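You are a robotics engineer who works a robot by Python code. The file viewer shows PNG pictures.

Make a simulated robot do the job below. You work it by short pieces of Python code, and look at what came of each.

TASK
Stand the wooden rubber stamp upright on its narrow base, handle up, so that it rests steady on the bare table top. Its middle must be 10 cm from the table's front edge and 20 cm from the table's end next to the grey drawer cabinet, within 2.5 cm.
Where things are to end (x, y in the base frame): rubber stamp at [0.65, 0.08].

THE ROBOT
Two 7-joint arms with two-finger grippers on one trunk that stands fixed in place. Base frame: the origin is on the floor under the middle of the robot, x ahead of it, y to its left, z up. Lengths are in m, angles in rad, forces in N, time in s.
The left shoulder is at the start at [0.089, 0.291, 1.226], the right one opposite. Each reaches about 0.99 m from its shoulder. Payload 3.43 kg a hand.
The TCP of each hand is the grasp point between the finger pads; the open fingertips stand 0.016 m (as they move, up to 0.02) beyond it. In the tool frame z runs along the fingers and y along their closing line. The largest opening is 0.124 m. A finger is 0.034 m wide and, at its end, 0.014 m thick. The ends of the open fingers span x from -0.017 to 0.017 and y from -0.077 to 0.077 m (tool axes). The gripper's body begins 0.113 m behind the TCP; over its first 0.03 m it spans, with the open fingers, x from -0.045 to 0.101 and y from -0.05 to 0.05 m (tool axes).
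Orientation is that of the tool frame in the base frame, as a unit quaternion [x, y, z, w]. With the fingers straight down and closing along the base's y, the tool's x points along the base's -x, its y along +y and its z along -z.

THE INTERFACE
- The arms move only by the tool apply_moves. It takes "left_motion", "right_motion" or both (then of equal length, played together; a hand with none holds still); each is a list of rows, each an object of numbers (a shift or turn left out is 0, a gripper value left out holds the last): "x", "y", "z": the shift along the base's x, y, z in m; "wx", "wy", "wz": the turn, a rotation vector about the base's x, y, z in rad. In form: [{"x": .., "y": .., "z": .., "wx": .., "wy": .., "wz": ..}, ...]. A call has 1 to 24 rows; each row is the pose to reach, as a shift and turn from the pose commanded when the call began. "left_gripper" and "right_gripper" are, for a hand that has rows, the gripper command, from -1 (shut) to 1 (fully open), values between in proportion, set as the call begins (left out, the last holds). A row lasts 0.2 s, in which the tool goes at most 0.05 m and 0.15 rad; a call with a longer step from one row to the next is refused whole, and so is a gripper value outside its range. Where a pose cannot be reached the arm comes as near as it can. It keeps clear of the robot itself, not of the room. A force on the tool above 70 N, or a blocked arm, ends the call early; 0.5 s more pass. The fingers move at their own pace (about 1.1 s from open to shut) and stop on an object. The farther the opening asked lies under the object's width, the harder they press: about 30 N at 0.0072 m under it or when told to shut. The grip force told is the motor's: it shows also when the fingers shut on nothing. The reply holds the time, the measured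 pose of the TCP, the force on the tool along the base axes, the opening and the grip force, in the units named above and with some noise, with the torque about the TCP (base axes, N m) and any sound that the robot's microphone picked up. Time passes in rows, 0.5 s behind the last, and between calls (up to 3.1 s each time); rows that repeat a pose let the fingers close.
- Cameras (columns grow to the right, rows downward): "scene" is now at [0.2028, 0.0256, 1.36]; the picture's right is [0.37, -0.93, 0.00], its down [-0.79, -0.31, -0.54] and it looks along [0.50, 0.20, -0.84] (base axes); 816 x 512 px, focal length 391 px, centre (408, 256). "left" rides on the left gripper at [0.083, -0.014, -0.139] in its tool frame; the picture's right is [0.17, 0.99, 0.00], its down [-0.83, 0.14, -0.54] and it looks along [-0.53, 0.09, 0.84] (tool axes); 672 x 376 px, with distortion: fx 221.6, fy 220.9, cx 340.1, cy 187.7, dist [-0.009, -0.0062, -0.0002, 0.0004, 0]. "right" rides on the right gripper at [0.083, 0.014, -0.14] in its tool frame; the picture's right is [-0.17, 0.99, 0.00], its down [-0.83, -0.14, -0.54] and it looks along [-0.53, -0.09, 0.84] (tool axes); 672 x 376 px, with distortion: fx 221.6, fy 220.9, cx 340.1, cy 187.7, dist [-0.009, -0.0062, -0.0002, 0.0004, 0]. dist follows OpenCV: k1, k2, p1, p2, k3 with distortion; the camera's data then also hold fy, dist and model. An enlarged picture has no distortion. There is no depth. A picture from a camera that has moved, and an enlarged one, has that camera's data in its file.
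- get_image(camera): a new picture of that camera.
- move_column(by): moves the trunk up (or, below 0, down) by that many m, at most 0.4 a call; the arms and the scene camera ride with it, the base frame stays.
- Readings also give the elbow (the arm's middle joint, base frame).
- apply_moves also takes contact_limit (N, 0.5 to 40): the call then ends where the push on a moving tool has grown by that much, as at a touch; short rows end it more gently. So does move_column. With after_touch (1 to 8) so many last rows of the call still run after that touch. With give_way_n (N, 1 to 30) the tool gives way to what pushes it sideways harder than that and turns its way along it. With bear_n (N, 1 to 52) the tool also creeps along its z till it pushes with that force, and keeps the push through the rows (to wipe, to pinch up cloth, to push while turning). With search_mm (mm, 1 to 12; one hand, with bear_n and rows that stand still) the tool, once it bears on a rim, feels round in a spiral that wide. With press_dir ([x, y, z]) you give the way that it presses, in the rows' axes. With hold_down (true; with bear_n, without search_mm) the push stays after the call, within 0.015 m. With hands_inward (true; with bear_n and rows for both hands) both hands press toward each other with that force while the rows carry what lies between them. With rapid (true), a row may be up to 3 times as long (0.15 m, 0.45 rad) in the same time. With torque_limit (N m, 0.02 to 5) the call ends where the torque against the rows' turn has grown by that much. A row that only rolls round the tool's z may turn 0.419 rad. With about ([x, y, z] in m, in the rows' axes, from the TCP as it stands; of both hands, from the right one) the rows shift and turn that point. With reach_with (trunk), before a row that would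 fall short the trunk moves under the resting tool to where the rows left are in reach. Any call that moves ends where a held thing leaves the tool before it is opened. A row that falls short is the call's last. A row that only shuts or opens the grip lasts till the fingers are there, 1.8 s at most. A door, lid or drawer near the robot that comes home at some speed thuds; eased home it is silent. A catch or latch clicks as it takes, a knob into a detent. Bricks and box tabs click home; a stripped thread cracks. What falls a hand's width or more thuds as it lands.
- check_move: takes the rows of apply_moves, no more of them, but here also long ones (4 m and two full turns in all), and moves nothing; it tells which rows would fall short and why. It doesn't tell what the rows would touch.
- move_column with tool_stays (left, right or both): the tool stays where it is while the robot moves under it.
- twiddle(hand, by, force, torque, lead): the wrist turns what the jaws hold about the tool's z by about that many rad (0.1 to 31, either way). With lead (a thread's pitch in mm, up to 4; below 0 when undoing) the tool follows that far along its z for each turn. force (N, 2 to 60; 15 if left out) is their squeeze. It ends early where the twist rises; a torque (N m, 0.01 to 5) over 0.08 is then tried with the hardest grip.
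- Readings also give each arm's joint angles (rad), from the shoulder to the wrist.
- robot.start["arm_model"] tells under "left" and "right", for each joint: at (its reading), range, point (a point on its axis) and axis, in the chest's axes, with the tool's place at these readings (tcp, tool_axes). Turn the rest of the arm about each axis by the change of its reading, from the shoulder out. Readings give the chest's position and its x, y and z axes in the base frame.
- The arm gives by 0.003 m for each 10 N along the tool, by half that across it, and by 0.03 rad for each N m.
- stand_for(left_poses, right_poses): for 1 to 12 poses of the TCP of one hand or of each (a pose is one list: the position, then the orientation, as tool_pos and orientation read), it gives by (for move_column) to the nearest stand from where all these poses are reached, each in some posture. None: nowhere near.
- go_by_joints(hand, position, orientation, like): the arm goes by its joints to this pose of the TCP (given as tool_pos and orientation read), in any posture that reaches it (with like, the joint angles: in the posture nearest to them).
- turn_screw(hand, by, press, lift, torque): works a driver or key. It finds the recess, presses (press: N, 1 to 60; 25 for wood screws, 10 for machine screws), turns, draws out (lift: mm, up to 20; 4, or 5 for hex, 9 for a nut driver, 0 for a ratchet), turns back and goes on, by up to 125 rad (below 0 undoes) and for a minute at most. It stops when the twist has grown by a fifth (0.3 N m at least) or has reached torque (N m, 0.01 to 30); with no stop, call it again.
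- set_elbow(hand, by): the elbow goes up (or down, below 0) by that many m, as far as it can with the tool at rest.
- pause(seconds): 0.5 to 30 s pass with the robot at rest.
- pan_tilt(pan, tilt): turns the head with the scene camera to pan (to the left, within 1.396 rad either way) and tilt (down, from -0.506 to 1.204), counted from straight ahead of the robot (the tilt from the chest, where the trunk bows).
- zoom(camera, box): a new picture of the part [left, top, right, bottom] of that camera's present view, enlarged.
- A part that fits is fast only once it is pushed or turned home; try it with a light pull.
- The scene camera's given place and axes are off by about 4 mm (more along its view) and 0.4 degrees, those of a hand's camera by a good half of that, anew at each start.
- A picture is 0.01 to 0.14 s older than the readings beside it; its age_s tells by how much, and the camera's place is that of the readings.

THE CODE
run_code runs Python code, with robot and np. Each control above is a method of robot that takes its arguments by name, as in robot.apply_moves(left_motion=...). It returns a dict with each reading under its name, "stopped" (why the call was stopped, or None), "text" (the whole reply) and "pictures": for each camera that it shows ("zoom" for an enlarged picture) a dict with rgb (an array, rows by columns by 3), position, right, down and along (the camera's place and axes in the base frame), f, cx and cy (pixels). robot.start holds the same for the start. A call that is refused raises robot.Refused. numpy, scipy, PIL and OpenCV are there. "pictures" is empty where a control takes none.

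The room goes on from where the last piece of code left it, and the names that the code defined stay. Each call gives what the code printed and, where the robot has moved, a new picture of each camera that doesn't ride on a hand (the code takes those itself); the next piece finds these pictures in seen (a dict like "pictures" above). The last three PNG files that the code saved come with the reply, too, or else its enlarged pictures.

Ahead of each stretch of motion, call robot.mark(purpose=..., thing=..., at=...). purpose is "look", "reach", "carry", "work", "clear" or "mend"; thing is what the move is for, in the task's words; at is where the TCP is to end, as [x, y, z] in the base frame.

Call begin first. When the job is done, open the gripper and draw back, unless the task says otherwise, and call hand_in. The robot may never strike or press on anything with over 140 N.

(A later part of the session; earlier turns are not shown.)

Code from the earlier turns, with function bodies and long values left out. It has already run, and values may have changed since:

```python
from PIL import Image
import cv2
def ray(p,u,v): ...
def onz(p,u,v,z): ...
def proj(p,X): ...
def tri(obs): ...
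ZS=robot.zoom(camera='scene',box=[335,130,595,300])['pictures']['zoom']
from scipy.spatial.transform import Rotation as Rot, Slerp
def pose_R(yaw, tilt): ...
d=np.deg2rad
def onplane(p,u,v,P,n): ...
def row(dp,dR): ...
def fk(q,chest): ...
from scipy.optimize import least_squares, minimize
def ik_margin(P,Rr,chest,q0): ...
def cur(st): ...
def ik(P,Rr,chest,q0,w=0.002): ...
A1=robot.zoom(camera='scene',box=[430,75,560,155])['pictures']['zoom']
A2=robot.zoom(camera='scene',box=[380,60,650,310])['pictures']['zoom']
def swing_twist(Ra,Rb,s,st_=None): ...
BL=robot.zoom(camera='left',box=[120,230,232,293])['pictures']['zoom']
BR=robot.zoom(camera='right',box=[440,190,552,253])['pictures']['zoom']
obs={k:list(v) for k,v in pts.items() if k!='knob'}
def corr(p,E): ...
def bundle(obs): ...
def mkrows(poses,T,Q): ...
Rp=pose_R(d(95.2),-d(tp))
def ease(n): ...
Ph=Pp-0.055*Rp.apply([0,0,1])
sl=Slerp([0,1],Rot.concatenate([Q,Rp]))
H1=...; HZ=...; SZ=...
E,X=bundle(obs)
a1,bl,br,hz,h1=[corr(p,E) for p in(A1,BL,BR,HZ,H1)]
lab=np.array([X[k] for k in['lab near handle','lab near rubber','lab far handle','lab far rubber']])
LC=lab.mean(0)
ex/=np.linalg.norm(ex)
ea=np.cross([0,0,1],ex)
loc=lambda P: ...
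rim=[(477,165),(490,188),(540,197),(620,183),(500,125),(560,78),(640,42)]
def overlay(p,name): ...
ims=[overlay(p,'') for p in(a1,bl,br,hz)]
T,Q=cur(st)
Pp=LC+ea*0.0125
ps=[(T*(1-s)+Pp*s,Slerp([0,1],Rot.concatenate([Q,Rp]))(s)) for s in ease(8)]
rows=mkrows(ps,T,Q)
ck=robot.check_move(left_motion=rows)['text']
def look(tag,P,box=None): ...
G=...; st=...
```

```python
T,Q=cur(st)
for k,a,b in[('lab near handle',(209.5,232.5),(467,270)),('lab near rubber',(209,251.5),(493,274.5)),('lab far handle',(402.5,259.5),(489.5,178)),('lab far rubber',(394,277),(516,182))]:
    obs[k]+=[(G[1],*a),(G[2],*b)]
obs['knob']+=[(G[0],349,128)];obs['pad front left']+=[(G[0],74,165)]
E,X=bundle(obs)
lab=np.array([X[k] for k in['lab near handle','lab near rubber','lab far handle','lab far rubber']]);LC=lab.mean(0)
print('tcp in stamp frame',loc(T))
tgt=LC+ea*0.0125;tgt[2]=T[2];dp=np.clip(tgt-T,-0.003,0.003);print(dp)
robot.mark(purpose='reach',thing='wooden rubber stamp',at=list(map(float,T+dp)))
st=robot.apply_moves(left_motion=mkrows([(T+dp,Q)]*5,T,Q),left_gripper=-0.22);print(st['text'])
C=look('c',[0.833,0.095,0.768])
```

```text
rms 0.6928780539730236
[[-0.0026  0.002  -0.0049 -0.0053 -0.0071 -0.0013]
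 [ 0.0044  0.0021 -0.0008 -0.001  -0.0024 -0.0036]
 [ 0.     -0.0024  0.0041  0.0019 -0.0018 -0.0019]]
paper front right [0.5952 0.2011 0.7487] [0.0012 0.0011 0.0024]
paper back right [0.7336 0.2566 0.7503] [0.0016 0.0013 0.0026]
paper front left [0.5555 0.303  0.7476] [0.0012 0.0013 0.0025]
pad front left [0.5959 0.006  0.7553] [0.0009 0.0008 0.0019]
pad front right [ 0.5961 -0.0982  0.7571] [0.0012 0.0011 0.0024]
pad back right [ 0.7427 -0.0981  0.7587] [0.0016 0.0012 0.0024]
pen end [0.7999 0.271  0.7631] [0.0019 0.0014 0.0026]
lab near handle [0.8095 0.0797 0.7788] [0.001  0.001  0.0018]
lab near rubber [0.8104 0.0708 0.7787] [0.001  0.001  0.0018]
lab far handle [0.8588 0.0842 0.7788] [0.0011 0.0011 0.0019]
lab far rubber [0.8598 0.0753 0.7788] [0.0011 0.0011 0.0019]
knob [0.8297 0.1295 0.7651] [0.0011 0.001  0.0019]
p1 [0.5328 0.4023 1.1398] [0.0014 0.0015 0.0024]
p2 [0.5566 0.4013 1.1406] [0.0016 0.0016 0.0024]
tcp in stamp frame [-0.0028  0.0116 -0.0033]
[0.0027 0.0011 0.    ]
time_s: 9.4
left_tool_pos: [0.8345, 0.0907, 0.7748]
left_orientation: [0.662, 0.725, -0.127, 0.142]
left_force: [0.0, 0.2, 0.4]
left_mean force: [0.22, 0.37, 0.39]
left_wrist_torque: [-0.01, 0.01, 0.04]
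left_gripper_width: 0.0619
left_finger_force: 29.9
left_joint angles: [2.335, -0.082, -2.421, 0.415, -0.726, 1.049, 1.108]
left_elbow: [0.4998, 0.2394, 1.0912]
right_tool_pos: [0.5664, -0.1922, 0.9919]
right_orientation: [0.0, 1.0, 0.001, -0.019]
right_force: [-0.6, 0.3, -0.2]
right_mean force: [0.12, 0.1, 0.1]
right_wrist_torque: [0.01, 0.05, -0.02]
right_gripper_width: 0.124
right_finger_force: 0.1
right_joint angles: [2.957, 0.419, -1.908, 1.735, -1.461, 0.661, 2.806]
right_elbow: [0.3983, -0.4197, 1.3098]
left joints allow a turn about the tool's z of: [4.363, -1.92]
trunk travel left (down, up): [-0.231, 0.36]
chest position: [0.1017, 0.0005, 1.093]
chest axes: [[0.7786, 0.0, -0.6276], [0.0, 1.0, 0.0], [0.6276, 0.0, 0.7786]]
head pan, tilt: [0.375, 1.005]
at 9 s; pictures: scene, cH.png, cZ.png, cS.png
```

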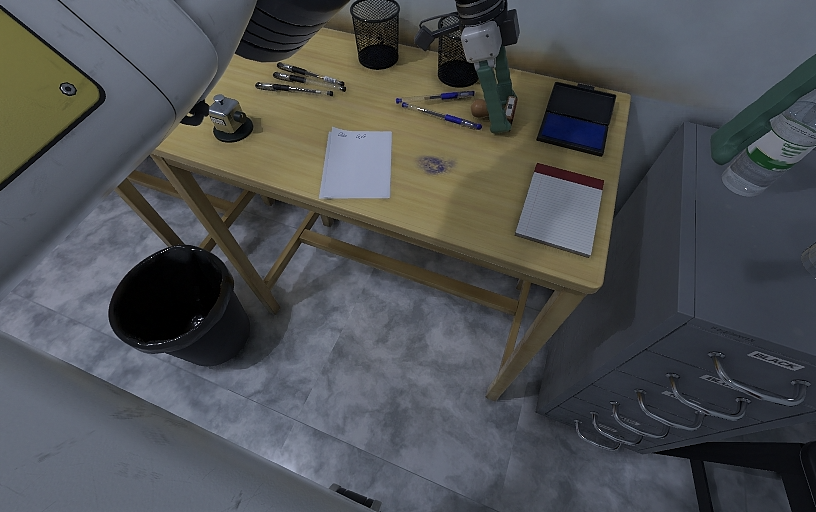

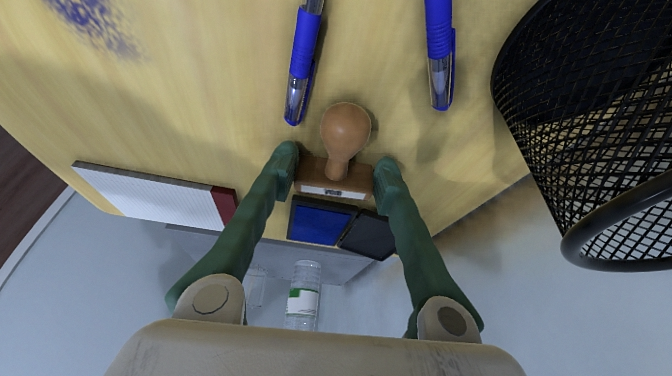

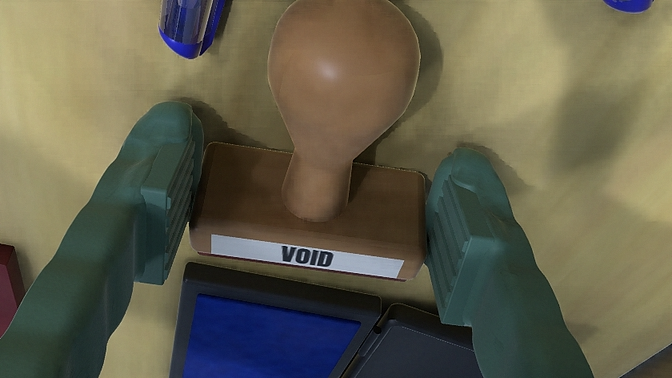

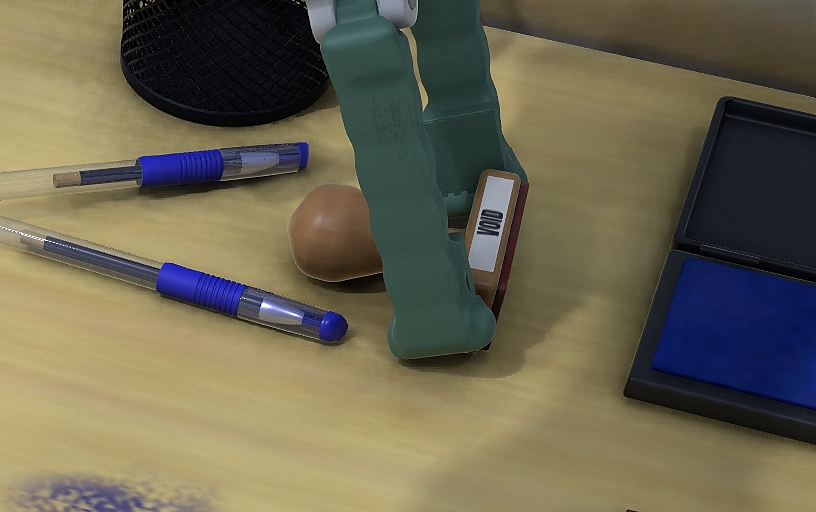

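```python
T,Q=cur(st)
ax=ea*np.cos(d(1.3))+np.array([0,0,np.sin(d(1.3))]);ax/=np.linalg.norm(ax)
exn=ex/np.linalg.norm(ex)
RS=Rot.from_matrix(np.stack([exn,np.cross(ax,exn),ax],1))   # stamp frame: x long side, z handle, label at y=-0.015
PS=LC+ea*0.0006-RS.apply([0,-0.015,0.010])
PSt,RSt=Q.inv().apply(PS-T),Q.inv()*RS;print(PSt,RSt.as_matrix())
yawp=-40
RSf=Rot.from_euler('z',d(yawp-90));zt=0.749
Rl=RSf*RSt.inv();Pl=np.array([0.65,0.08,zt])-Rl.apply(PSt);print(Pl,Rl.as_matrix())
Pa=Pl+[0,0,0.022]
vr=np.array([0,0,.25,.6,.9]+[1]*15+[.9,.7,.45,.2]);sr=np.cumsum(vr)/vr.sum()
vp=np.array([0,.1,.5,1,1.3,1.4,1.4,1.4,1.3,1.3,1.2,1.2,1.1,1,1,.9,.8,.7,.6,.5,.4,.3,.2,.1]);sp=np.cumsum(vp)/vp.sum()
hz_=np.interp(np.arange(24),[0,1,2,3,4,6,14,19,23],[.008,.028,.05,.064,.072,.078,.07,.046,Pa[2]-T[2]])
ps=[]
for a,b,h in zip(sr,sp,hz_):
    P=T*(1-b)+Pa*b;P[2]=T[2]+h;ps.append((P,swing_twist(Q,Rl,a)))
body=np.array([[x,y,z] for x in(-0.045,0.03,0.101) for y in(-0.05,0,0.05) for z in(-0.113,-0.143)]+[[-0.07,0,-0.16],[-0.06,0,-0.25]])
stp=np.array([PSt+RSt.apply([x,y,z]) for x in(-.03,.03) for y in(-.015,.015) for z in(0,0.08)])
for P,Rr in ps:
    B=P+Rr.apply(body);Sx=P+Rr.apply(stp);A=np.vstack([B,Sx])
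    dc=np.hypot(np.maximum(np.linalg.norm(A[:,:2]-[0.932,0.2],axis=1)-0.046,0),np.maximum(A[:,2]-0.852,0)).min()
    print(P,round(B[:,2].min()-zt,3),round(Sx[:,2].min()-zt,3),round(dc,3))
rows=mkrows(ps,T,Q);print(max((ps[i+1][1]*ps[i][1].inv()).magnitude() for i in range(23)))
W=np.array([[r['wx'],r['wy'],r['wz']] for r in rows]);print(np.linalg.norm(np.diff(W,axis=0),axis=1).max())
print(robot.check_move(left_motion=rows)['text'])
print(robot.check_move(left_motion=mkrows(ps[1::2]+[(Pl-[0,0,0.004],Rl),(Pl-0.07*Rl.apply([0,0,1])+[0,0,0.02],Rl),(Pl-0.08*Rl.apply([0,0,1])+[0,0.03,0.1],Rl)],T,Q))['text'])
```

```text
[-0.0164 -0.0011  0.0187] [[ 0.0005  0.3949  0.9187]
 [ 1.     -0.0038  0.0011]
 [ 0.0039  0.9187 -0.3949]]
[0.6411 0.0861 0.7715] [[ 0.3022 -0.6457  0.7012]
 [-0.2543 -0.7636 -0.5936]
 [ 0.9187  0.0011 -0.3949]]
[0.8345 0.0907 0.7828] 0.101 0.008 0.022
[0.8335 0.0907 0.8028] 0.121 0.028 0.029
[0.8286 0.0906 0.8248] 0.141 0.049 0.046
[0.8188 0.0903 0.8388] 0.15 0.062 0.051
[0.806  0.09   0.8468] 0.152 0.067 0.058
[0.7923 0.0897 0.8498] 0.151 0.068 0.066
[0.7785 0.0894 0.8528] 0.15 0.068 0.075
[0.7648 0.089  0.8518] 0.148 0.065 0.086
[0.752  0.0887 0.8508] 0.147 0.062 0.096
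[0.7393 0.0884 0.8498] 0.148 0.059 0.108
[0.7275 0.0881 0.8488] 0.151 0.056 0.121
[0.7157 0.0879 0.8478] 0.15 0.054 0.135
[0.7049 0.0876 0.8468] 0.14 0.052 0.145
[0.6951 0.0874 0.8458] 0.131 0.051 0.15
[0.6853 0.0871 0.8448] 0.122 0.05 0.158
[0.6764 0.0869 0.84  ] 0.111 0.047 0.166
[0.6686 0.0867 0.8352] 0.1 0.044 0.174
[0.6617 0.0866 0.8304] 0.091 0.041 0.183
[0.6558 0.0864 0.8256] 0.083 0.04 0.192
[0.6509 0.0863 0.8208] 0.076 0.039 0.202
[0.647  0.0862 0.814 ] 0.068 0.036 0.212
[0.644  0.0861 0.8071] 0.061 0.032 0.219
[0.6421 0.0861 0.8003] 0.052 0.028 0.224
[0.6411 0.0861 0.7935] 0.043 0.022 0.227
0.14125176041054482
0.14703306068145075
every row is in reach
every row is in reach
at 9 s; pictures: scene
```

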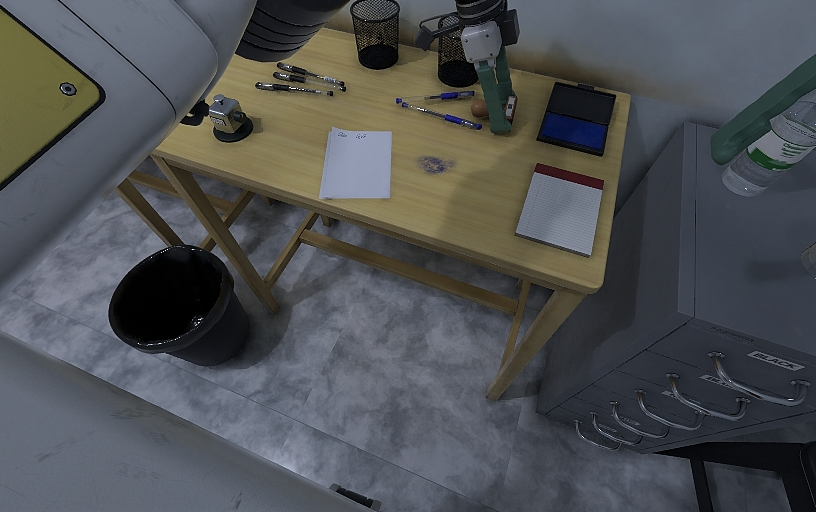

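```python
M1=robot.zoom(camera='scene',box=[400,0,560,100])['pictures']['zoom'];M1['cam']=0
im=np.clip(M1['rgb']*1.8,0,255).astype(np.uint8).copy();m=corr(M1,E)
for x in(-0.075,-0.06,-0.045,0):
    a=proj(m,T+Q.apply([[x,0,-0.1],[x,0,-0.22]])).astype(int);cv2.line(im,tuple(map(int,a[0])),tuple(map(int,a[1])),(255,255,0),1)
for z in(-0.113,-0.143,-0.173,-0.203):
    a=proj(m,T+Q.apply([[-0.075,0,z],[0,0,z]])).astype(int);cv2.line(im,tuple(map(int,a[0])),tuple(map(int,a[1])),(255,0,0),1)
Image.fromarray(im).save('m.png')
M2=robot.zoom(camera='right',box=[440,190,672,376])['pictures']['zoom'];Image.fromarray(np.clip(M2['rgb']*1.8,0,255).astype(np.uint8)).save('m2.png')
```

```text
at 9 s; pictures: m.png, m2.png
```

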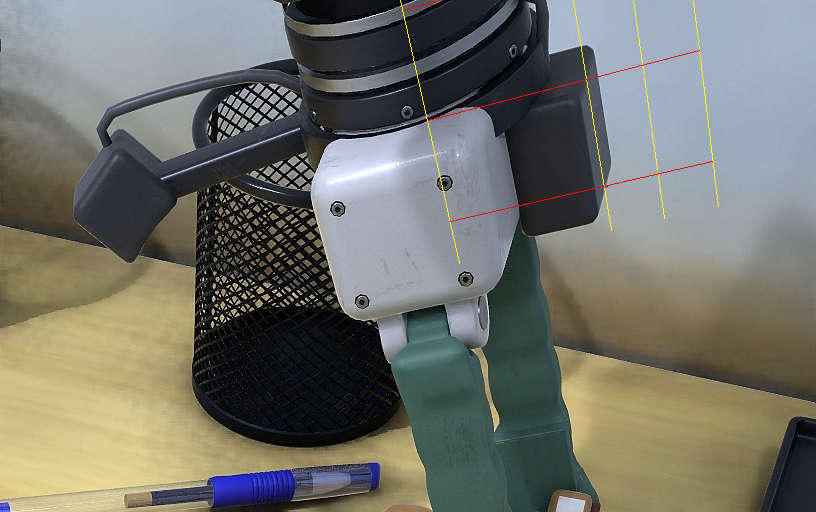

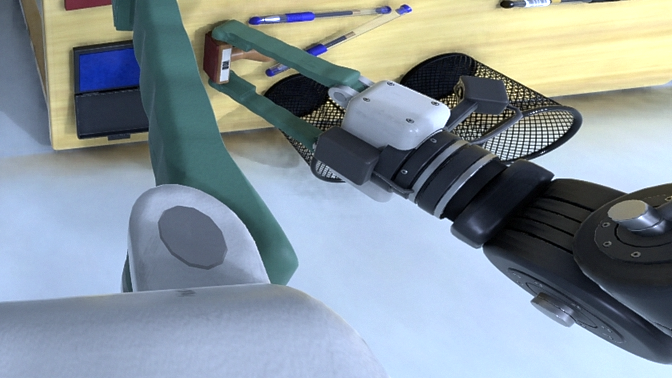

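```python
robot.mark(purpose='carry',thing='wooden rubber stamp',at=list(map(float,Pl)))
st=robot.apply_moves(left_motion=rows);print(st['text']);print(Pa,Rl.as_quat())
T,Q=cur(st)
K=look('k',T+Q.apply(PSt+RSt.apply([0,0,0.03])))
```

```text
time_s: 14.2
left_tool_pos: [0.6459, 0.0877, 0.8082]
left_orientation: [0.804, -0.257, 0.494, 0.208]
left_force: [-0.6, -0.5, 0.6]
left_wrist_torque: [-0.02, 0.01, 0.02]
left_gripper_width: 0.048
left_finger_force: 0.1
left_joint angles: [2.264, 0.785, -2.14, 2.173, 0.148, -0.661, -1.524]
left_elbow: [0.4076, 0.5453, 1.0671]
right_tool_pos: [0.5665, -0.1922, 0.9918]
right_orientation: [0.0, 1.0, 0.001, -0.019]
right_force: [-1.1, 0.8, 0.2]
right_wrist_torque: [-0.01, -0.01, 0.02]
right_gripper_width: 0.124
right_finger_force: 0.0
right_joint angles: [2.955, 0.421, -1.902, 1.733, -1.466, 0.66, 2.805]
right_elbow: [0.4034, -0.4194, 1.3111]
left joints allow a turn about the tool's z of: [1.571, -4.712]
trunk travel left (down, up): [-0.232, 0.359]
chest position: [0.1019, 0.0005, 1.0927]
chest axes: [[0.7783, 0.0001, -0.6279], [-0.0001, 1.0, 0.0], [0.6279, 0.0, 0.7783]]
head pan, tilt: [0.375, 1.005]
stopped in row 23 (left hand): the held thing left the tool; the commanded pose is now the measured one
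[0.6411 0.0861 0.7935] [ 0.7843 -0.2869  0.5163  0.1895]
at 14 s; pictures: scene, kH.png, kZ.png, kS.png
```

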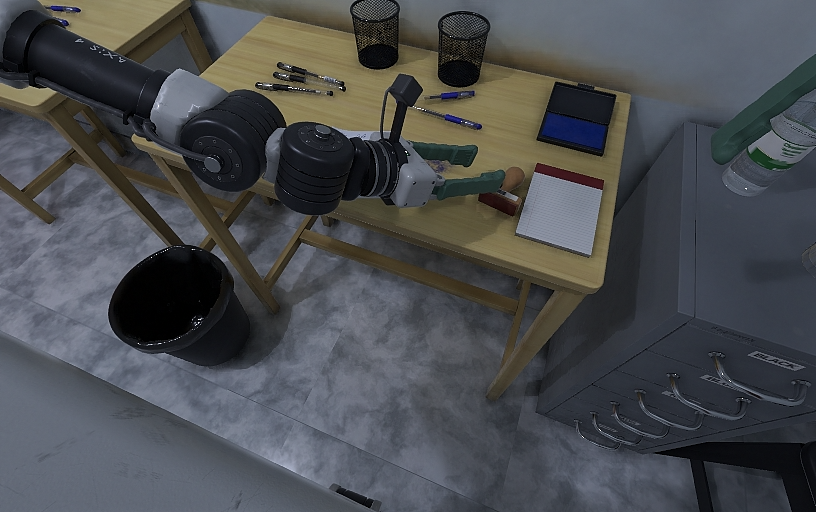

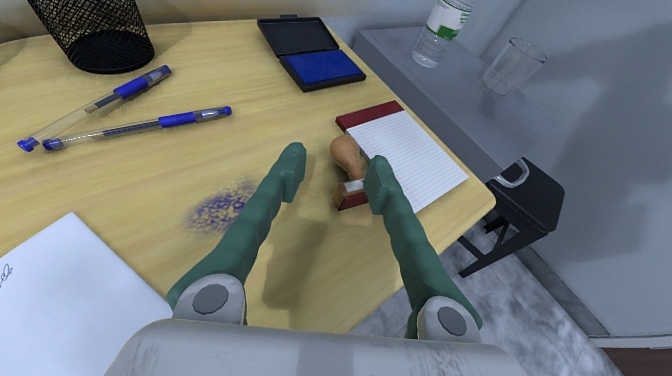

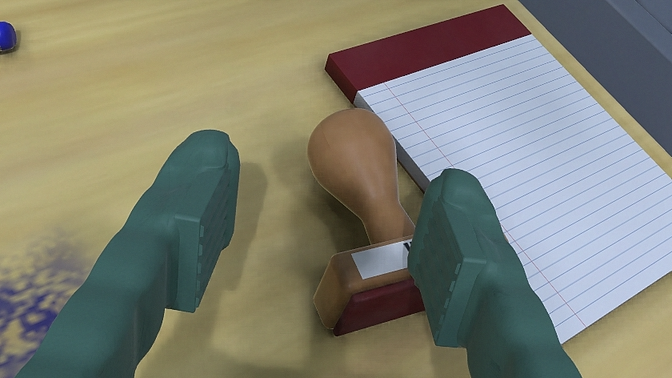

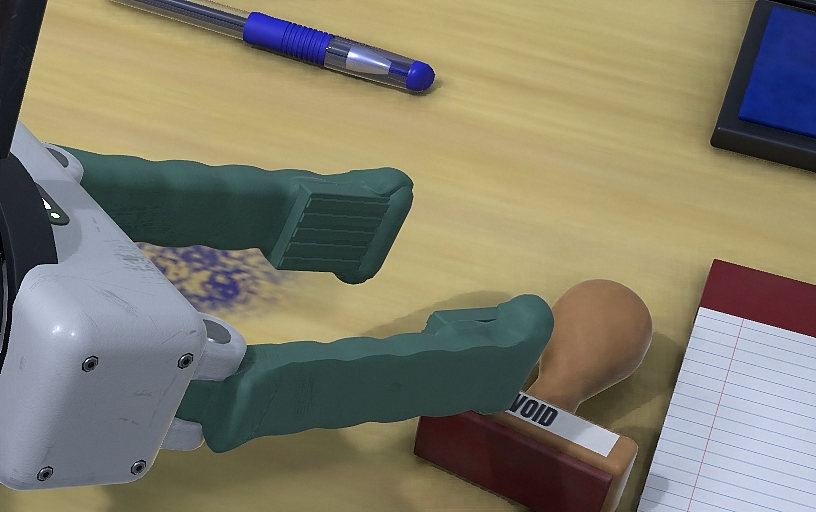

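```python
N1=robot.zoom(camera='scene',box=[440,150,570,230])['pictures']['zoom'];N1['cam']=0
p=robot.get_image(camera='right')['pictures']['right'];u,v=proj(p,[0.68,0.04,0.765])[0];print(u,v)
N2=robot.zoom(camera='right',box=[int(u-80),int(v-45),int(u+80),int(v+45)])['pictures']['zoom'];N2['cam']=2
N3=robot.zoom(camera='left',box=[275,127,435,217])['pictures']['zoom'];N3['cam']=1
for n,p in(('N1',N1),('N2',N2),('N3',N3)):Image.fromarray(np.clip(p['rgb']*1.5,0,255).astype(np.uint8)).save(n+'.png')
```

```text
478.9060782860539 156.2842958908784
at 14 s; pictures: N1.png, N2.png, N3.png
```

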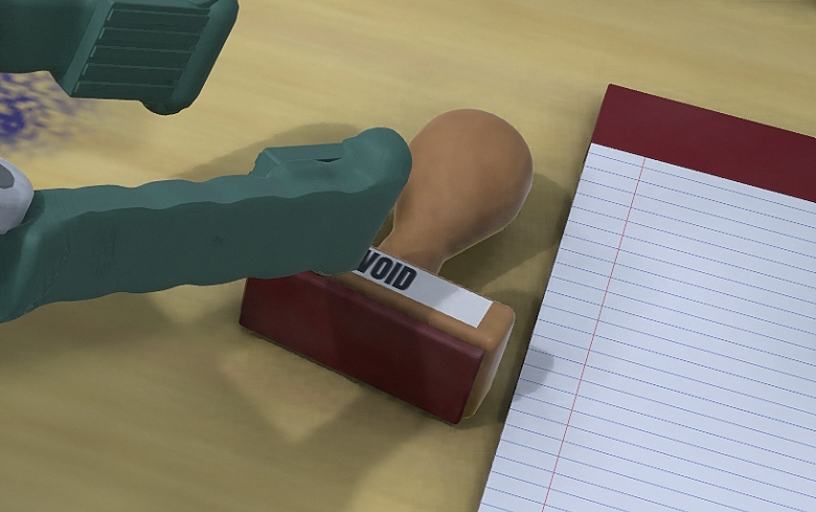

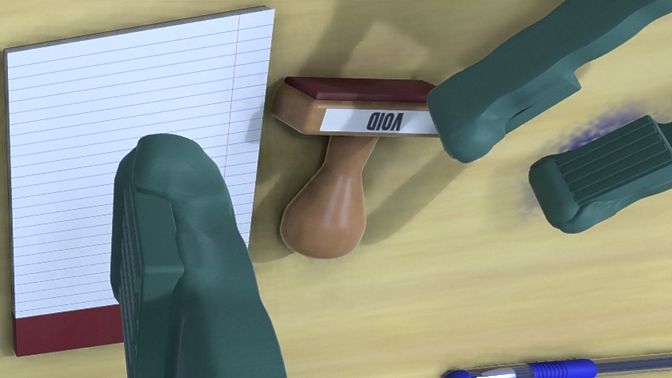

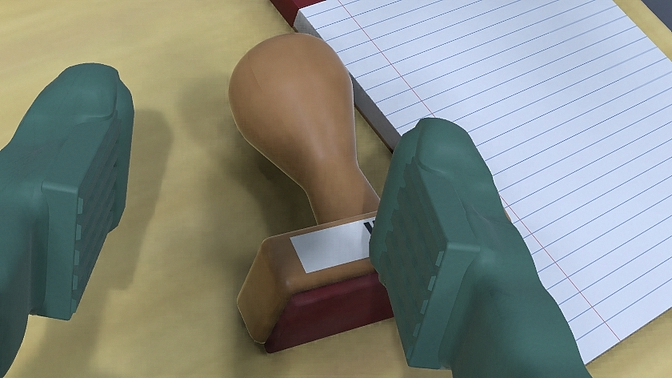

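```python
obs['knob2']=[(N1,468,171),(N2,322,224),(N3,291,91)]
obs['l2 right rubber']=[(N1,477.5,327),(N2,326,108.5)]
obs['l2 right handle']=[(N1,493.5,301),(N2,319.5,131)]
obs['rub2 left bottom']=[(N1,240,324),(N3,268,352)]
obs['rub2 right top']=[(N1,483,351),(N2,315,93)]
obs['pad back left']=[(N1,610,84),(K[1],330,54),(A2,454,211),(ZS,575,227)]
obs['pad red left']=[(N1,591,143),(K[1],357,91),(A2,447,230),(N3,299,9)]
obs['pad front left']+=[(N2,274,9)];obs['pad front right']+=[(N2,7,53)];obs['pad back right']+=[(N2,17,356),(K[1],503,4)]
E,X=bundle(obs)
n1,n2,n3=[corr(p,E) for p in(N1,N2,N3)]
zl=X['l2 right rubber'][2]
l2=np.array([X['l2 right rubber'],X['l2 right handle'],onz(n3,305.5,273.5,zl),onz(n3,290,237,zl)]);print(l2,l2.mean(0))
v=l2[2]+l2[3]-l2[0]-l2[1];print(np.linalg.norm(v)/2,np.rad2deg(np.arctan2(v[1],v[0]))-90)
v=X['knob2']-l2.mean(0);print(v,np.rad2deg(np.arctan2(v[1],v[0])))
print('knob r',62/n3['f']*np.linalg.norm(X['knob2']-n3['position']))
ks=corr(K[2],E)
for k,o in {'pad top +x':[(ks,305,190),(n3,80,191)],'pad top -x':[(ks,279,268),(n3,70,320),(n2,648,115)],'pad low -x':[(ks,358,271),(n2,555,157)],'pad low +x':[(ks,392,197),(n2,578,204)]}.items():
    P,e=tri(o);print(k,Q.inv().apply(P-T),np.round(e,4))
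for uv in[(412,190),(405,172),(385,167),(378,270),(362,283),(340,277)]:print(uv,Q.inv().apply(onplane(ks,*uv,T+Q.apply([0,-0.028,0]),Q.apply([0,1,0]))-T))
```

```text
rms 0.6406452185519265
[[-0.0027  0.0026 -0.0051 -0.0043 -0.0074 -0.0018]
 [ 0.0046  0.0019 -0.0016 -0.0015 -0.001  -0.0044]
 [-0.0004 -0.0027  0.0035  0.0011 -0.0012 -0.0019]]
paper front right [0.5951 0.2016 0.7486] [0.001  0.0008 0.0018]
paper back right [0.7338 0.2573 0.7502] [0.0015 0.001  0.0019]
paper front left [0.5553 0.3034 0.7476] [0.001  0.001  0.0019]
pad front left [0.5962 0.0065 0.7555] [0.0006 0.0007 0.0009]
pad front right [ 0.5964 -0.098   0.7568] [0.0008 0.0009 0.0015]
pad back right [ 0.7433 -0.0978  0.7579] [0.0008 0.001  0.0012]
pen end [0.8002 0.2718 0.763 ] [0.0017 0.0011 0.0019]
lab near handle [0.8098 0.0801 0.7788] [0.0007 0.0007 0.0007]
lab near rubber [0.8106 0.0713 0.7788] [0.0007 0.0007 0.0007]
lab far handle [0.8592 0.0847 0.7788] [0.0008 0.0008 0.0007]
lab far rubber [0.8602 0.0758 0.7789] [0.0008 0.0008 0.0007]
knob [0.83   0.1301 0.7651] [0.0008 0.0008 0.0009]
p1 [0.5324 0.4028 1.1399] [0.0012 0.0013 0.0018]
p2 [0.5562 0.4018 1.1407] [0.0014 0.0013 0.0018]
knob2 [0.6909 0.0331 0.7661] [0.0007 0.0007 0.0011]
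l2 right rubber [0.6323 0.0198 0.7786] [0.0011 0.0009 0.0016]
l2 right handle [0.641  0.0183 0.779 ] [0.0011 0.0009 0.0016]
rub2 left bottom [0.6365 0.0729 0.7519] [0.001  0.0008 0.0017]
rub2 right top [0.6267 0.0165 0.7765] [0.001  0.0009 0.0016]
pad back left [0.7422 0.0066 0.7581] [0.0014 0.0009 0.0017]
pad red left [0.7211 0.0068 0.7572] [0.0011 0.0009 0.0015]
[[0.6323 0.0198 0.7786]
 [0.641  0.0183 0.779 ]
 [0.6407 0.0678 0.7786]
 [0.6497 0.0657 0.7786]] [0.6409 0.0429 0.7787]
0.048468958894813126 -10.163706167742461
[ 0.05   -0.0098 -0.0126] -11.108283693248634
knob r 0.01616295464108135
pad top +x [ 0.0133 -0.0252 -0.0248] [0.0005 0.0005]
pad top -x [-0.013  -0.0264 -0.0196] [0.0003 0.0006 0.0005]
pad low -x [-0.0124 -0.0236  0.009 ] [0.0005 0.0005]
pad low +x [ 0.0114 -0.0249  0.0095] [0.0005 0.0005]
(412, 190) [ 0.0126 -0.028   0.0194]
(405, 172) [ 0.0182 -0.028   0.013 ]
(385, 167) [ 0.0194 -0.028   0.0043]
(378, 270) [-0.0142 -0.028   0.0218]
(362, 283) [-0.0188 -0.028   0.0178]
(340, 277) [-0.0167 -0.028   0.0076]
at 14 s; pictures: none, as the robot has not moved
```

```python
T,Q=cur(st)
ys=d(-10.6);ah=np.array([np.cos(ys),np.sin(ys),0]);KN=X['knob2'].copy();KN[2]=0.7656
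Rg=Rot.from_rotvec(-ah*d(9))*pose_R(ys,0);print(Rg.as_matrix())
Pg=KN-Rg.apply([0,0,0.0095]);Ph=Pg-Rg.apply([0,0,0.04]);print(Pg,Ph)
ps=[]
for s in ease(11):
    P=T*(1-s)+Ph*s;P[2]+=0.016*np.sin(np.pi*s);ps.append((P,Slerp([0,1],Rot.concatenate([Q,Rg]))(s)))
tips=np.array([[x,y,0.02] for x in(-.017,.017) for y in(-.038,.038)])
print([round((P+Rr.apply(tips))[:,2].min(),3) for P,Rr in ps],(Rg*Q.inv()).magnitude())
rows=mkrows(ps,T,Q);print(robot.check_move(left_motion=rows)['text'])
for yaw in(-20,-30,-40,-50):
    Rl=pose_R(d(yaw),d(88.7));Pl=np.array([0.65,0.08,0.811])-Rl.apply([0,0,0.0095])
    p2=ps+[(Pg,Rg)]+[(Pg*(1-s)+Pl*s+[0,0,0.02],Slerp([0,1],Rot.concatenate([Rg,Rl]))(s)) for s in np.linspace(0,1,9)]+[(Pl,Rl),(Pl-Rl.apply([0,0,0.05])+[0,0,0.02],Rl),(Pl-Rl.apply([0,0,0.08])+[0,0.02,0.09],Rl)]
    print(yaw,robot.check_move(left_motion=mkrows(p2,T,Q))['text'])
```

```text
[[ 0.9829 -0.1817 -0.0288]
 [-0.184  -0.9708 -0.1538]
 [ 0.      0.1564 -0.9877]]
[0.6912 0.0345 0.775 ] [0.6923 0.0407 0.8145]
[np.float64(0.783), np.float64(0.786), np.float64(0.789), np.float64(0.792), np.float64(0.794), np.float64(0.795), np.float64(0.794), np.float64(0.793), np.float64(0.791), np.float64(0.79), np.float64(0.789)] 1.1670398744956219
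every row is in reach
-20 left hand would fall short: row 24 (row 24: joint 5, 7 at its end (1 is at the shoulder); short by 0.062 m and 0.017 rad; the last pose is in reach with the trunk moved by 0.05 m; with reach_with the robot looks for a place from which the rows are in reach)
-30 every row is in reach
-40 every row is in reach
-50 every row is in reach
at 14 s; pictures: scene
```

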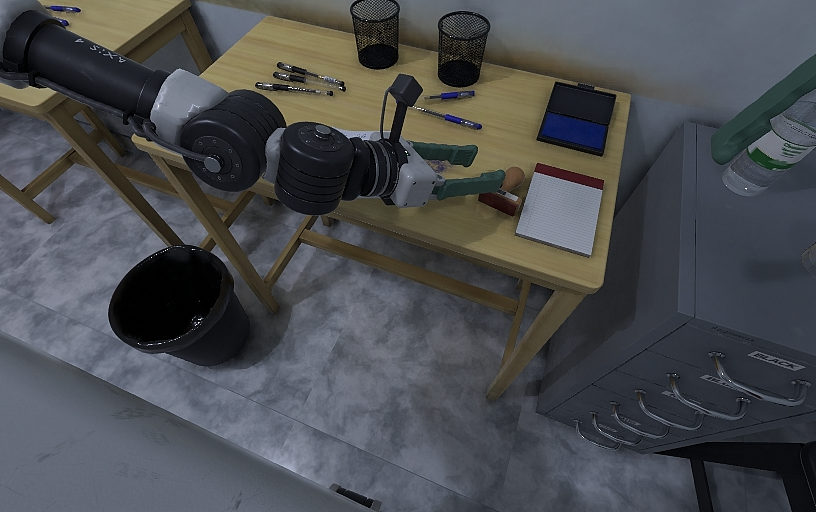

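```python
Ph=Pg-Rg.apply([0,0,0.045]);ps=[]
for i,s in enumerate(ease(11)):
    P=T*(1-s)+Ph*s;P[2]+=0.022*np.sin(np.pi*(i+1)/11);ps.append((P,Slerp([0,1],Rot.concatenate([Q,Rg]))(s)))
rows=mkrows(ps,T,Q);ck=robot.check_move(left_motion=rows)['text'];print(ck)
if 'every row' in ck:
    robot.mark(purpose='mend',thing='wooden rubber stamp',at=list(map(float,Pg)))
    st=robot.apply_moves(left_motion=rows,left_gripper=-0.3);print(st['text']);print(Ph,Rg.as_quat())
    J=look('j',[0.675,0.036,0.768])
```

```text
every row is in reach
time_s: 16.8
left_tool_pos: [0.6926, 0.0404, 0.821]
left_orientation: [0.993, -0.092, -0.009, 0.08]
left_force: [0.7, 0.7, 0.2]
left_wrist_torque: [-0.03, 0.0, 0.02]
left_gripper_width: 0.0431
left_finger_force: 0.0
left_joint angles: [2.585, 0.042, -2.082, 1.178, -1.08, 0.59, -0.543]
left_elbow: [0.4854, 0.2756, 1.1959]
right_tool_pos: [0.5664, -0.1923, 0.9919]
right_orientation: [0.0, 1.0, 0.001, -0.019]
right_force: [0.2, 0.3, -0.2]
right_wrist_torque: [0.01, 0.01, -0.01]
right_gripper_width: 0.124
right_finger_force: 0.1
right_joint angles: [2.95, 0.421, -1.904, 1.735, -1.464, 0.656, 2.806]
right_elbow: [0.4037, -0.4203, 1.3085]
left joints allow a turn about the tool's z of: [1.745, -3.665]
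trunk travel left (down, up): [-0.232, 0.359]
chest position: [0.1017, 0.0006, 1.0954]
chest axes: [[0.7793, 0.0, -0.6266], [0.0, 1.0, 0.0001], [0.6266, -0.0001, 0.7793]]
head pan, tilt: [0.375, 1.005]
[0.6925 0.0414 0.8194] [ 0.9927 -0.0921 -0.0072  0.0781]
at 17 s; pictures: scene, jH.png, jZ.png, jS.png
```

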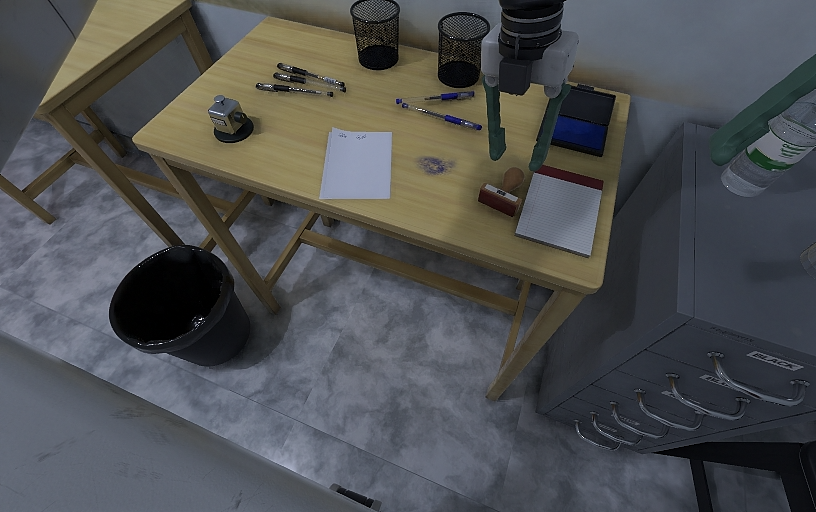

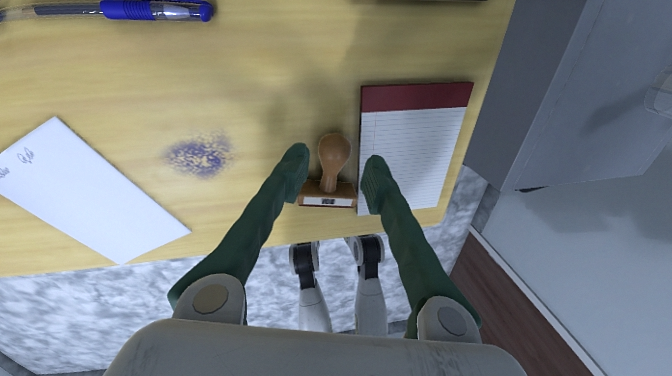

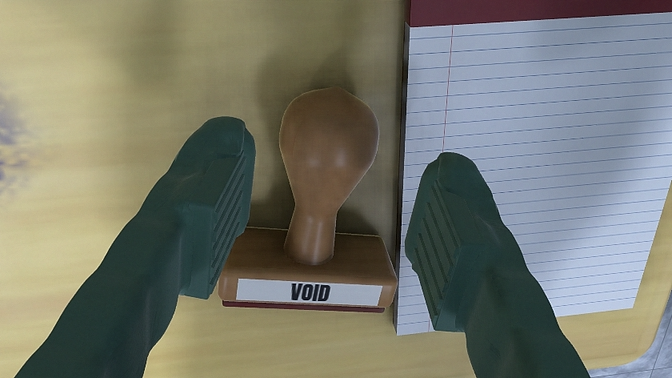

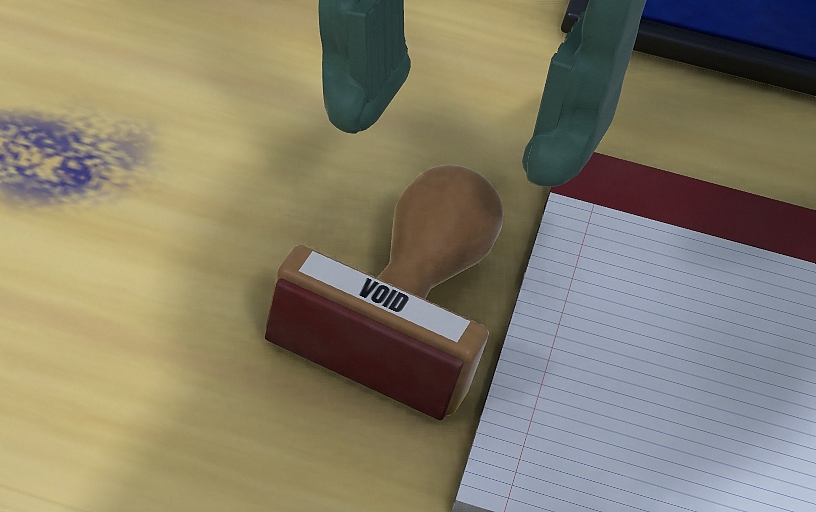

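```python
obs['knob2']+=[(J[1],329,138),(J[2],450,218)]
obs['l2 right rubber']+=[(J[1],378,306),(J[2],457,342)]
obs['l2 right handle']+=[(J[1],382.5,286),(J[2],470,320)]
obs['l2 left rubber']=[(J[1],236.5,299),(J[2],299,271),(N3,305.5,273.5)]
obs['l2 left handle']=[(J[1],238,279),(J[2],313,251),(N3,290,237)]
obs['pad front left']+=[(J[1],397.5,335)];obs['pad red left']+=[(J[1],410,27),(J[2],552,192)]
obs['paper front right']+=[(J[0],191,231.5)];obs['paper back right']+=[(J[0],56,116.5)]
E,X=bundle(obs)
T,Q=cur(st)
KN=X['knob2'].copy();KN[2]=0.7656
Pg=KN-Rg.apply([0,0,0.009]);print(Pg)
ps=[(T*(1-s)+Pg*s,Slerp([0,1],Rot.concatenate([Q,Rg]))(s)) for s in ease(7)]
rows=mkrows(ps,T,Q);ck=robot.check_move(left_motion=rows)['text'];print(ck)
if 'every row' in ck and np.linalg.norm(KN-[0.691,0.033,0.7656])<0.004:
    robot.mark(purpose='mend',thing='wooden rubber stamp',at=list(map(float,Pg)))
    st=robot.apply_moves(left_motion=rows,contact_limit=3);print(st['text'])
    G2=look('g2',[0.675,0.036,0.768])
```

```text
rms 0.6337055738216062
[[-0.0025  0.0018 -0.0051 -0.005  -0.0083 -0.0019]
 [ 0.0042  0.0021 -0.0016 -0.0005 -0.0005 -0.0055]
 [ 0.0001 -0.0025  0.003   0.0018 -0.0009 -0.0018]]
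paper front right [0.5945 0.2019 0.7505] [0.0007 0.0007 0.0011]
paper back right [0.733  0.2574 0.7515] [0.0007 0.0007 0.0011]
paper front left [0.5547 0.3032 0.7492] [0.0008 0.0009 0.0016]
pad front left [0.596  0.0068 0.7565] [0.0005 0.0006 0.0007]
pad front right [ 0.5961 -0.0974  0.7578] [0.0008 0.0008 0.0012]
pad back right [ 0.7431 -0.0972  0.7584] [0.0008 0.0008 0.0009]
pen end [0.7993 0.2719 0.7641] [0.0016 0.001  0.0017]
lab near handle [0.8094 0.0806 0.7793] [0.0006 0.0005 0.0006]
lab near rubber [0.8103 0.0717 0.7793] [0.0006 0.0005 0.0006]
lab far handle [0.8587 0.0852 0.7793] [0.0007 0.0006 0.0006]
lab far rubber [0.8597 0.0763 0.7793] [0.0007 0.0006 0.0006]
knob [0.8295 0.1305 0.7658] [0.0007 0.0005 0.0007]
p1 [0.5319 0.4019 1.141 ] [0.001  0.0012 0.0016]
p2 [0.5555 0.401  1.1417] [0.0013 0.0012 0.0016]
knob2 [0.6909 0.0338 0.7663] [0.0004 0.0006 0.0006]
l2 right rubber [0.6315 0.0202 0.7799] [0.0006 0.0006 0.0007]
l2 right handle [0.6404 0.0187 0.7802] [0.0006 0.0006 0.0007]
rub2 left bottom [0.6366 0.0733 0.7523] [0.0008 0.0008 0.0014]
rub2 right top [0.6264 0.0169 0.7775] [0.001  0.0008 0.0014]
pad back left [0.7423 0.0071 0.7584] [0.0012 0.0007 0.0013]
pad red left [0.7217 0.0071 0.7571] [0.0005 0.0006 0.0006]
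l2 left rubber [0.6406 0.0688 0.7798] [0.0005 0.0006 0.0006]
l2 left handle [0.6493 0.0672 0.7803] [0.0005 0.0006 0.0006]
[0.6912 0.0352 0.7745]
every row is in reach
time_s: 19.0
left_tool_pos: [0.691, 0.0353, 0.7742]
left_orientation: [0.993, -0.092, -0.004, 0.078]
left_force: [1.5, -1.3, 1.5]
left_wrist_torque: [0.04, -0.01, -0.06]
left_gripper_width: 0.0432
left_finger_force: 0.0
left_joint angles: [2.51, 0.035, -2.089, 1.182, -1.04, 0.51, -0.525]
left_elbow: [0.4933, 0.2773, 1.1662]
right_tool_pos: [0.5664, -0.1922, 0.992]
right_orientation: [0.0, 1.0, 0.001, -0.019]
right_force: [-0.6, 1.2, -0.4]
right_wrist_torque: [0.02, 0.0, -0.02]
right_gripper_width: 0.124
right_finger_force: 0.0
right_joint angles: [2.95, 0.421, -1.902, 1.735, -1.464, 0.656, 2.806]
right_elbow: [0.4037, -0.4203, 1.3085]
left joints allow a turn about the tool's z of: [1.396, -3.665]
trunk travel left (down, up): [-0.232, 0.359]
chest position: [0.1016, 0.0007, 1.0954]
chest axes: [[0.7794, 0.0, -0.6266], [0.0, 1.0, 0.0], [0.6266, 0.0, 0.7794]]
head pan, tilt: [0.375, 1.005]
at 19 s; pictures: scene, g2H.png, g2Z.png, g2S.png
```

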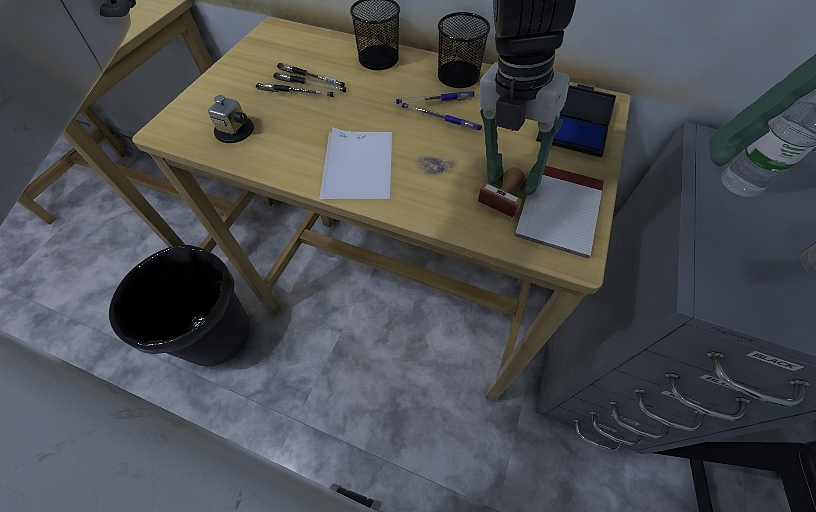

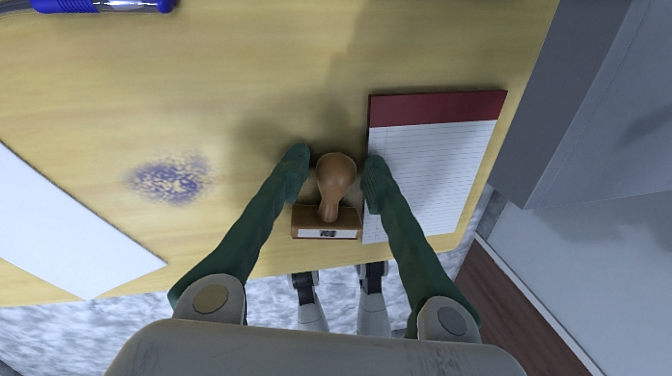

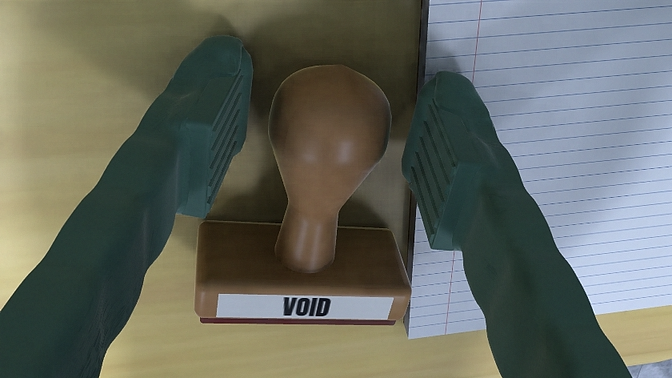

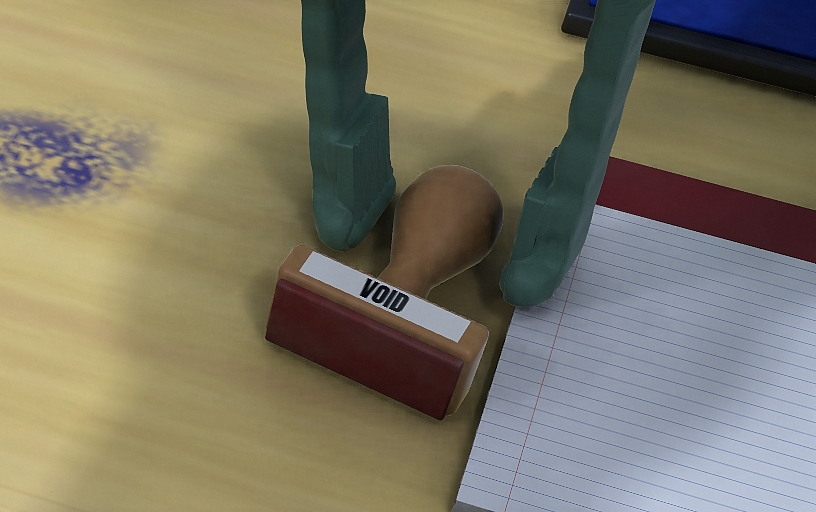

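```python
T,Q=cur(st)
robot.mark(purpose='mend',thing='wooden rubber stamp',at=list(map(float,T)))
st=robot.apply_moves(left_motion=[{'z':0.0004}]*4,left_gripper=-0.58);print(st['text'])
C2=look('c2',[0.675,0.036,0.768])
```

```text
time_s: 20.4
left_tool_pos: [0.6907, 0.0353, 0.7737]
left_orientation: [0.993, -0.092, -0.004, 0.077]
left_force: [0.6, 0.3, -0.2]
left_mean force: [-0.34, 0.03, 0.18]
left_wrist_torque: [-0.03, -0.02, 0.0]
left_gripper_width: 0.0307
left_finger_force: 11.6
left_joint angles: [2.508, 0.035, -2.089, 1.183, -1.04, 0.508, -0.525]
left_elbow: [0.4934, 0.2732, 1.1662]
right_tool_pos: [0.5664, -0.1922, 0.9919]
right_orientation: [0.0, 1.0, 0.001, -0.019]
right_force: [0.3, -0.8, -0.3]
right_mean force: [-0.27, 0.3, -0.19]
right_wrist_torque: [-0.01, 0.07, -0.01]
right_gripper_width: 0.124
right_finger_force: 0.0
right_joint angles: [2.95, 0.421, -1.902, 1.735, -1.464, 0.656, 2.806]
right_elbow: [0.4037, -0.4203, 1.3085]
left joints allow a turn about the tool's z of: [1.396, -3.665]
trunk travel left (down, up): [-0.232, 0.359]
chest position: [0.1017, 0.0007, 1.0954]
chest axes: [[0.7793, 0.0, -0.6267], [0.0, 1.0, 0.0], [0.6267, 0.0, 0.7793]]
head pan, tilt: [0.375, 1.005]
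at 20 s; pictures: scene, c2H.png, c2Z.png, c2S.png
```

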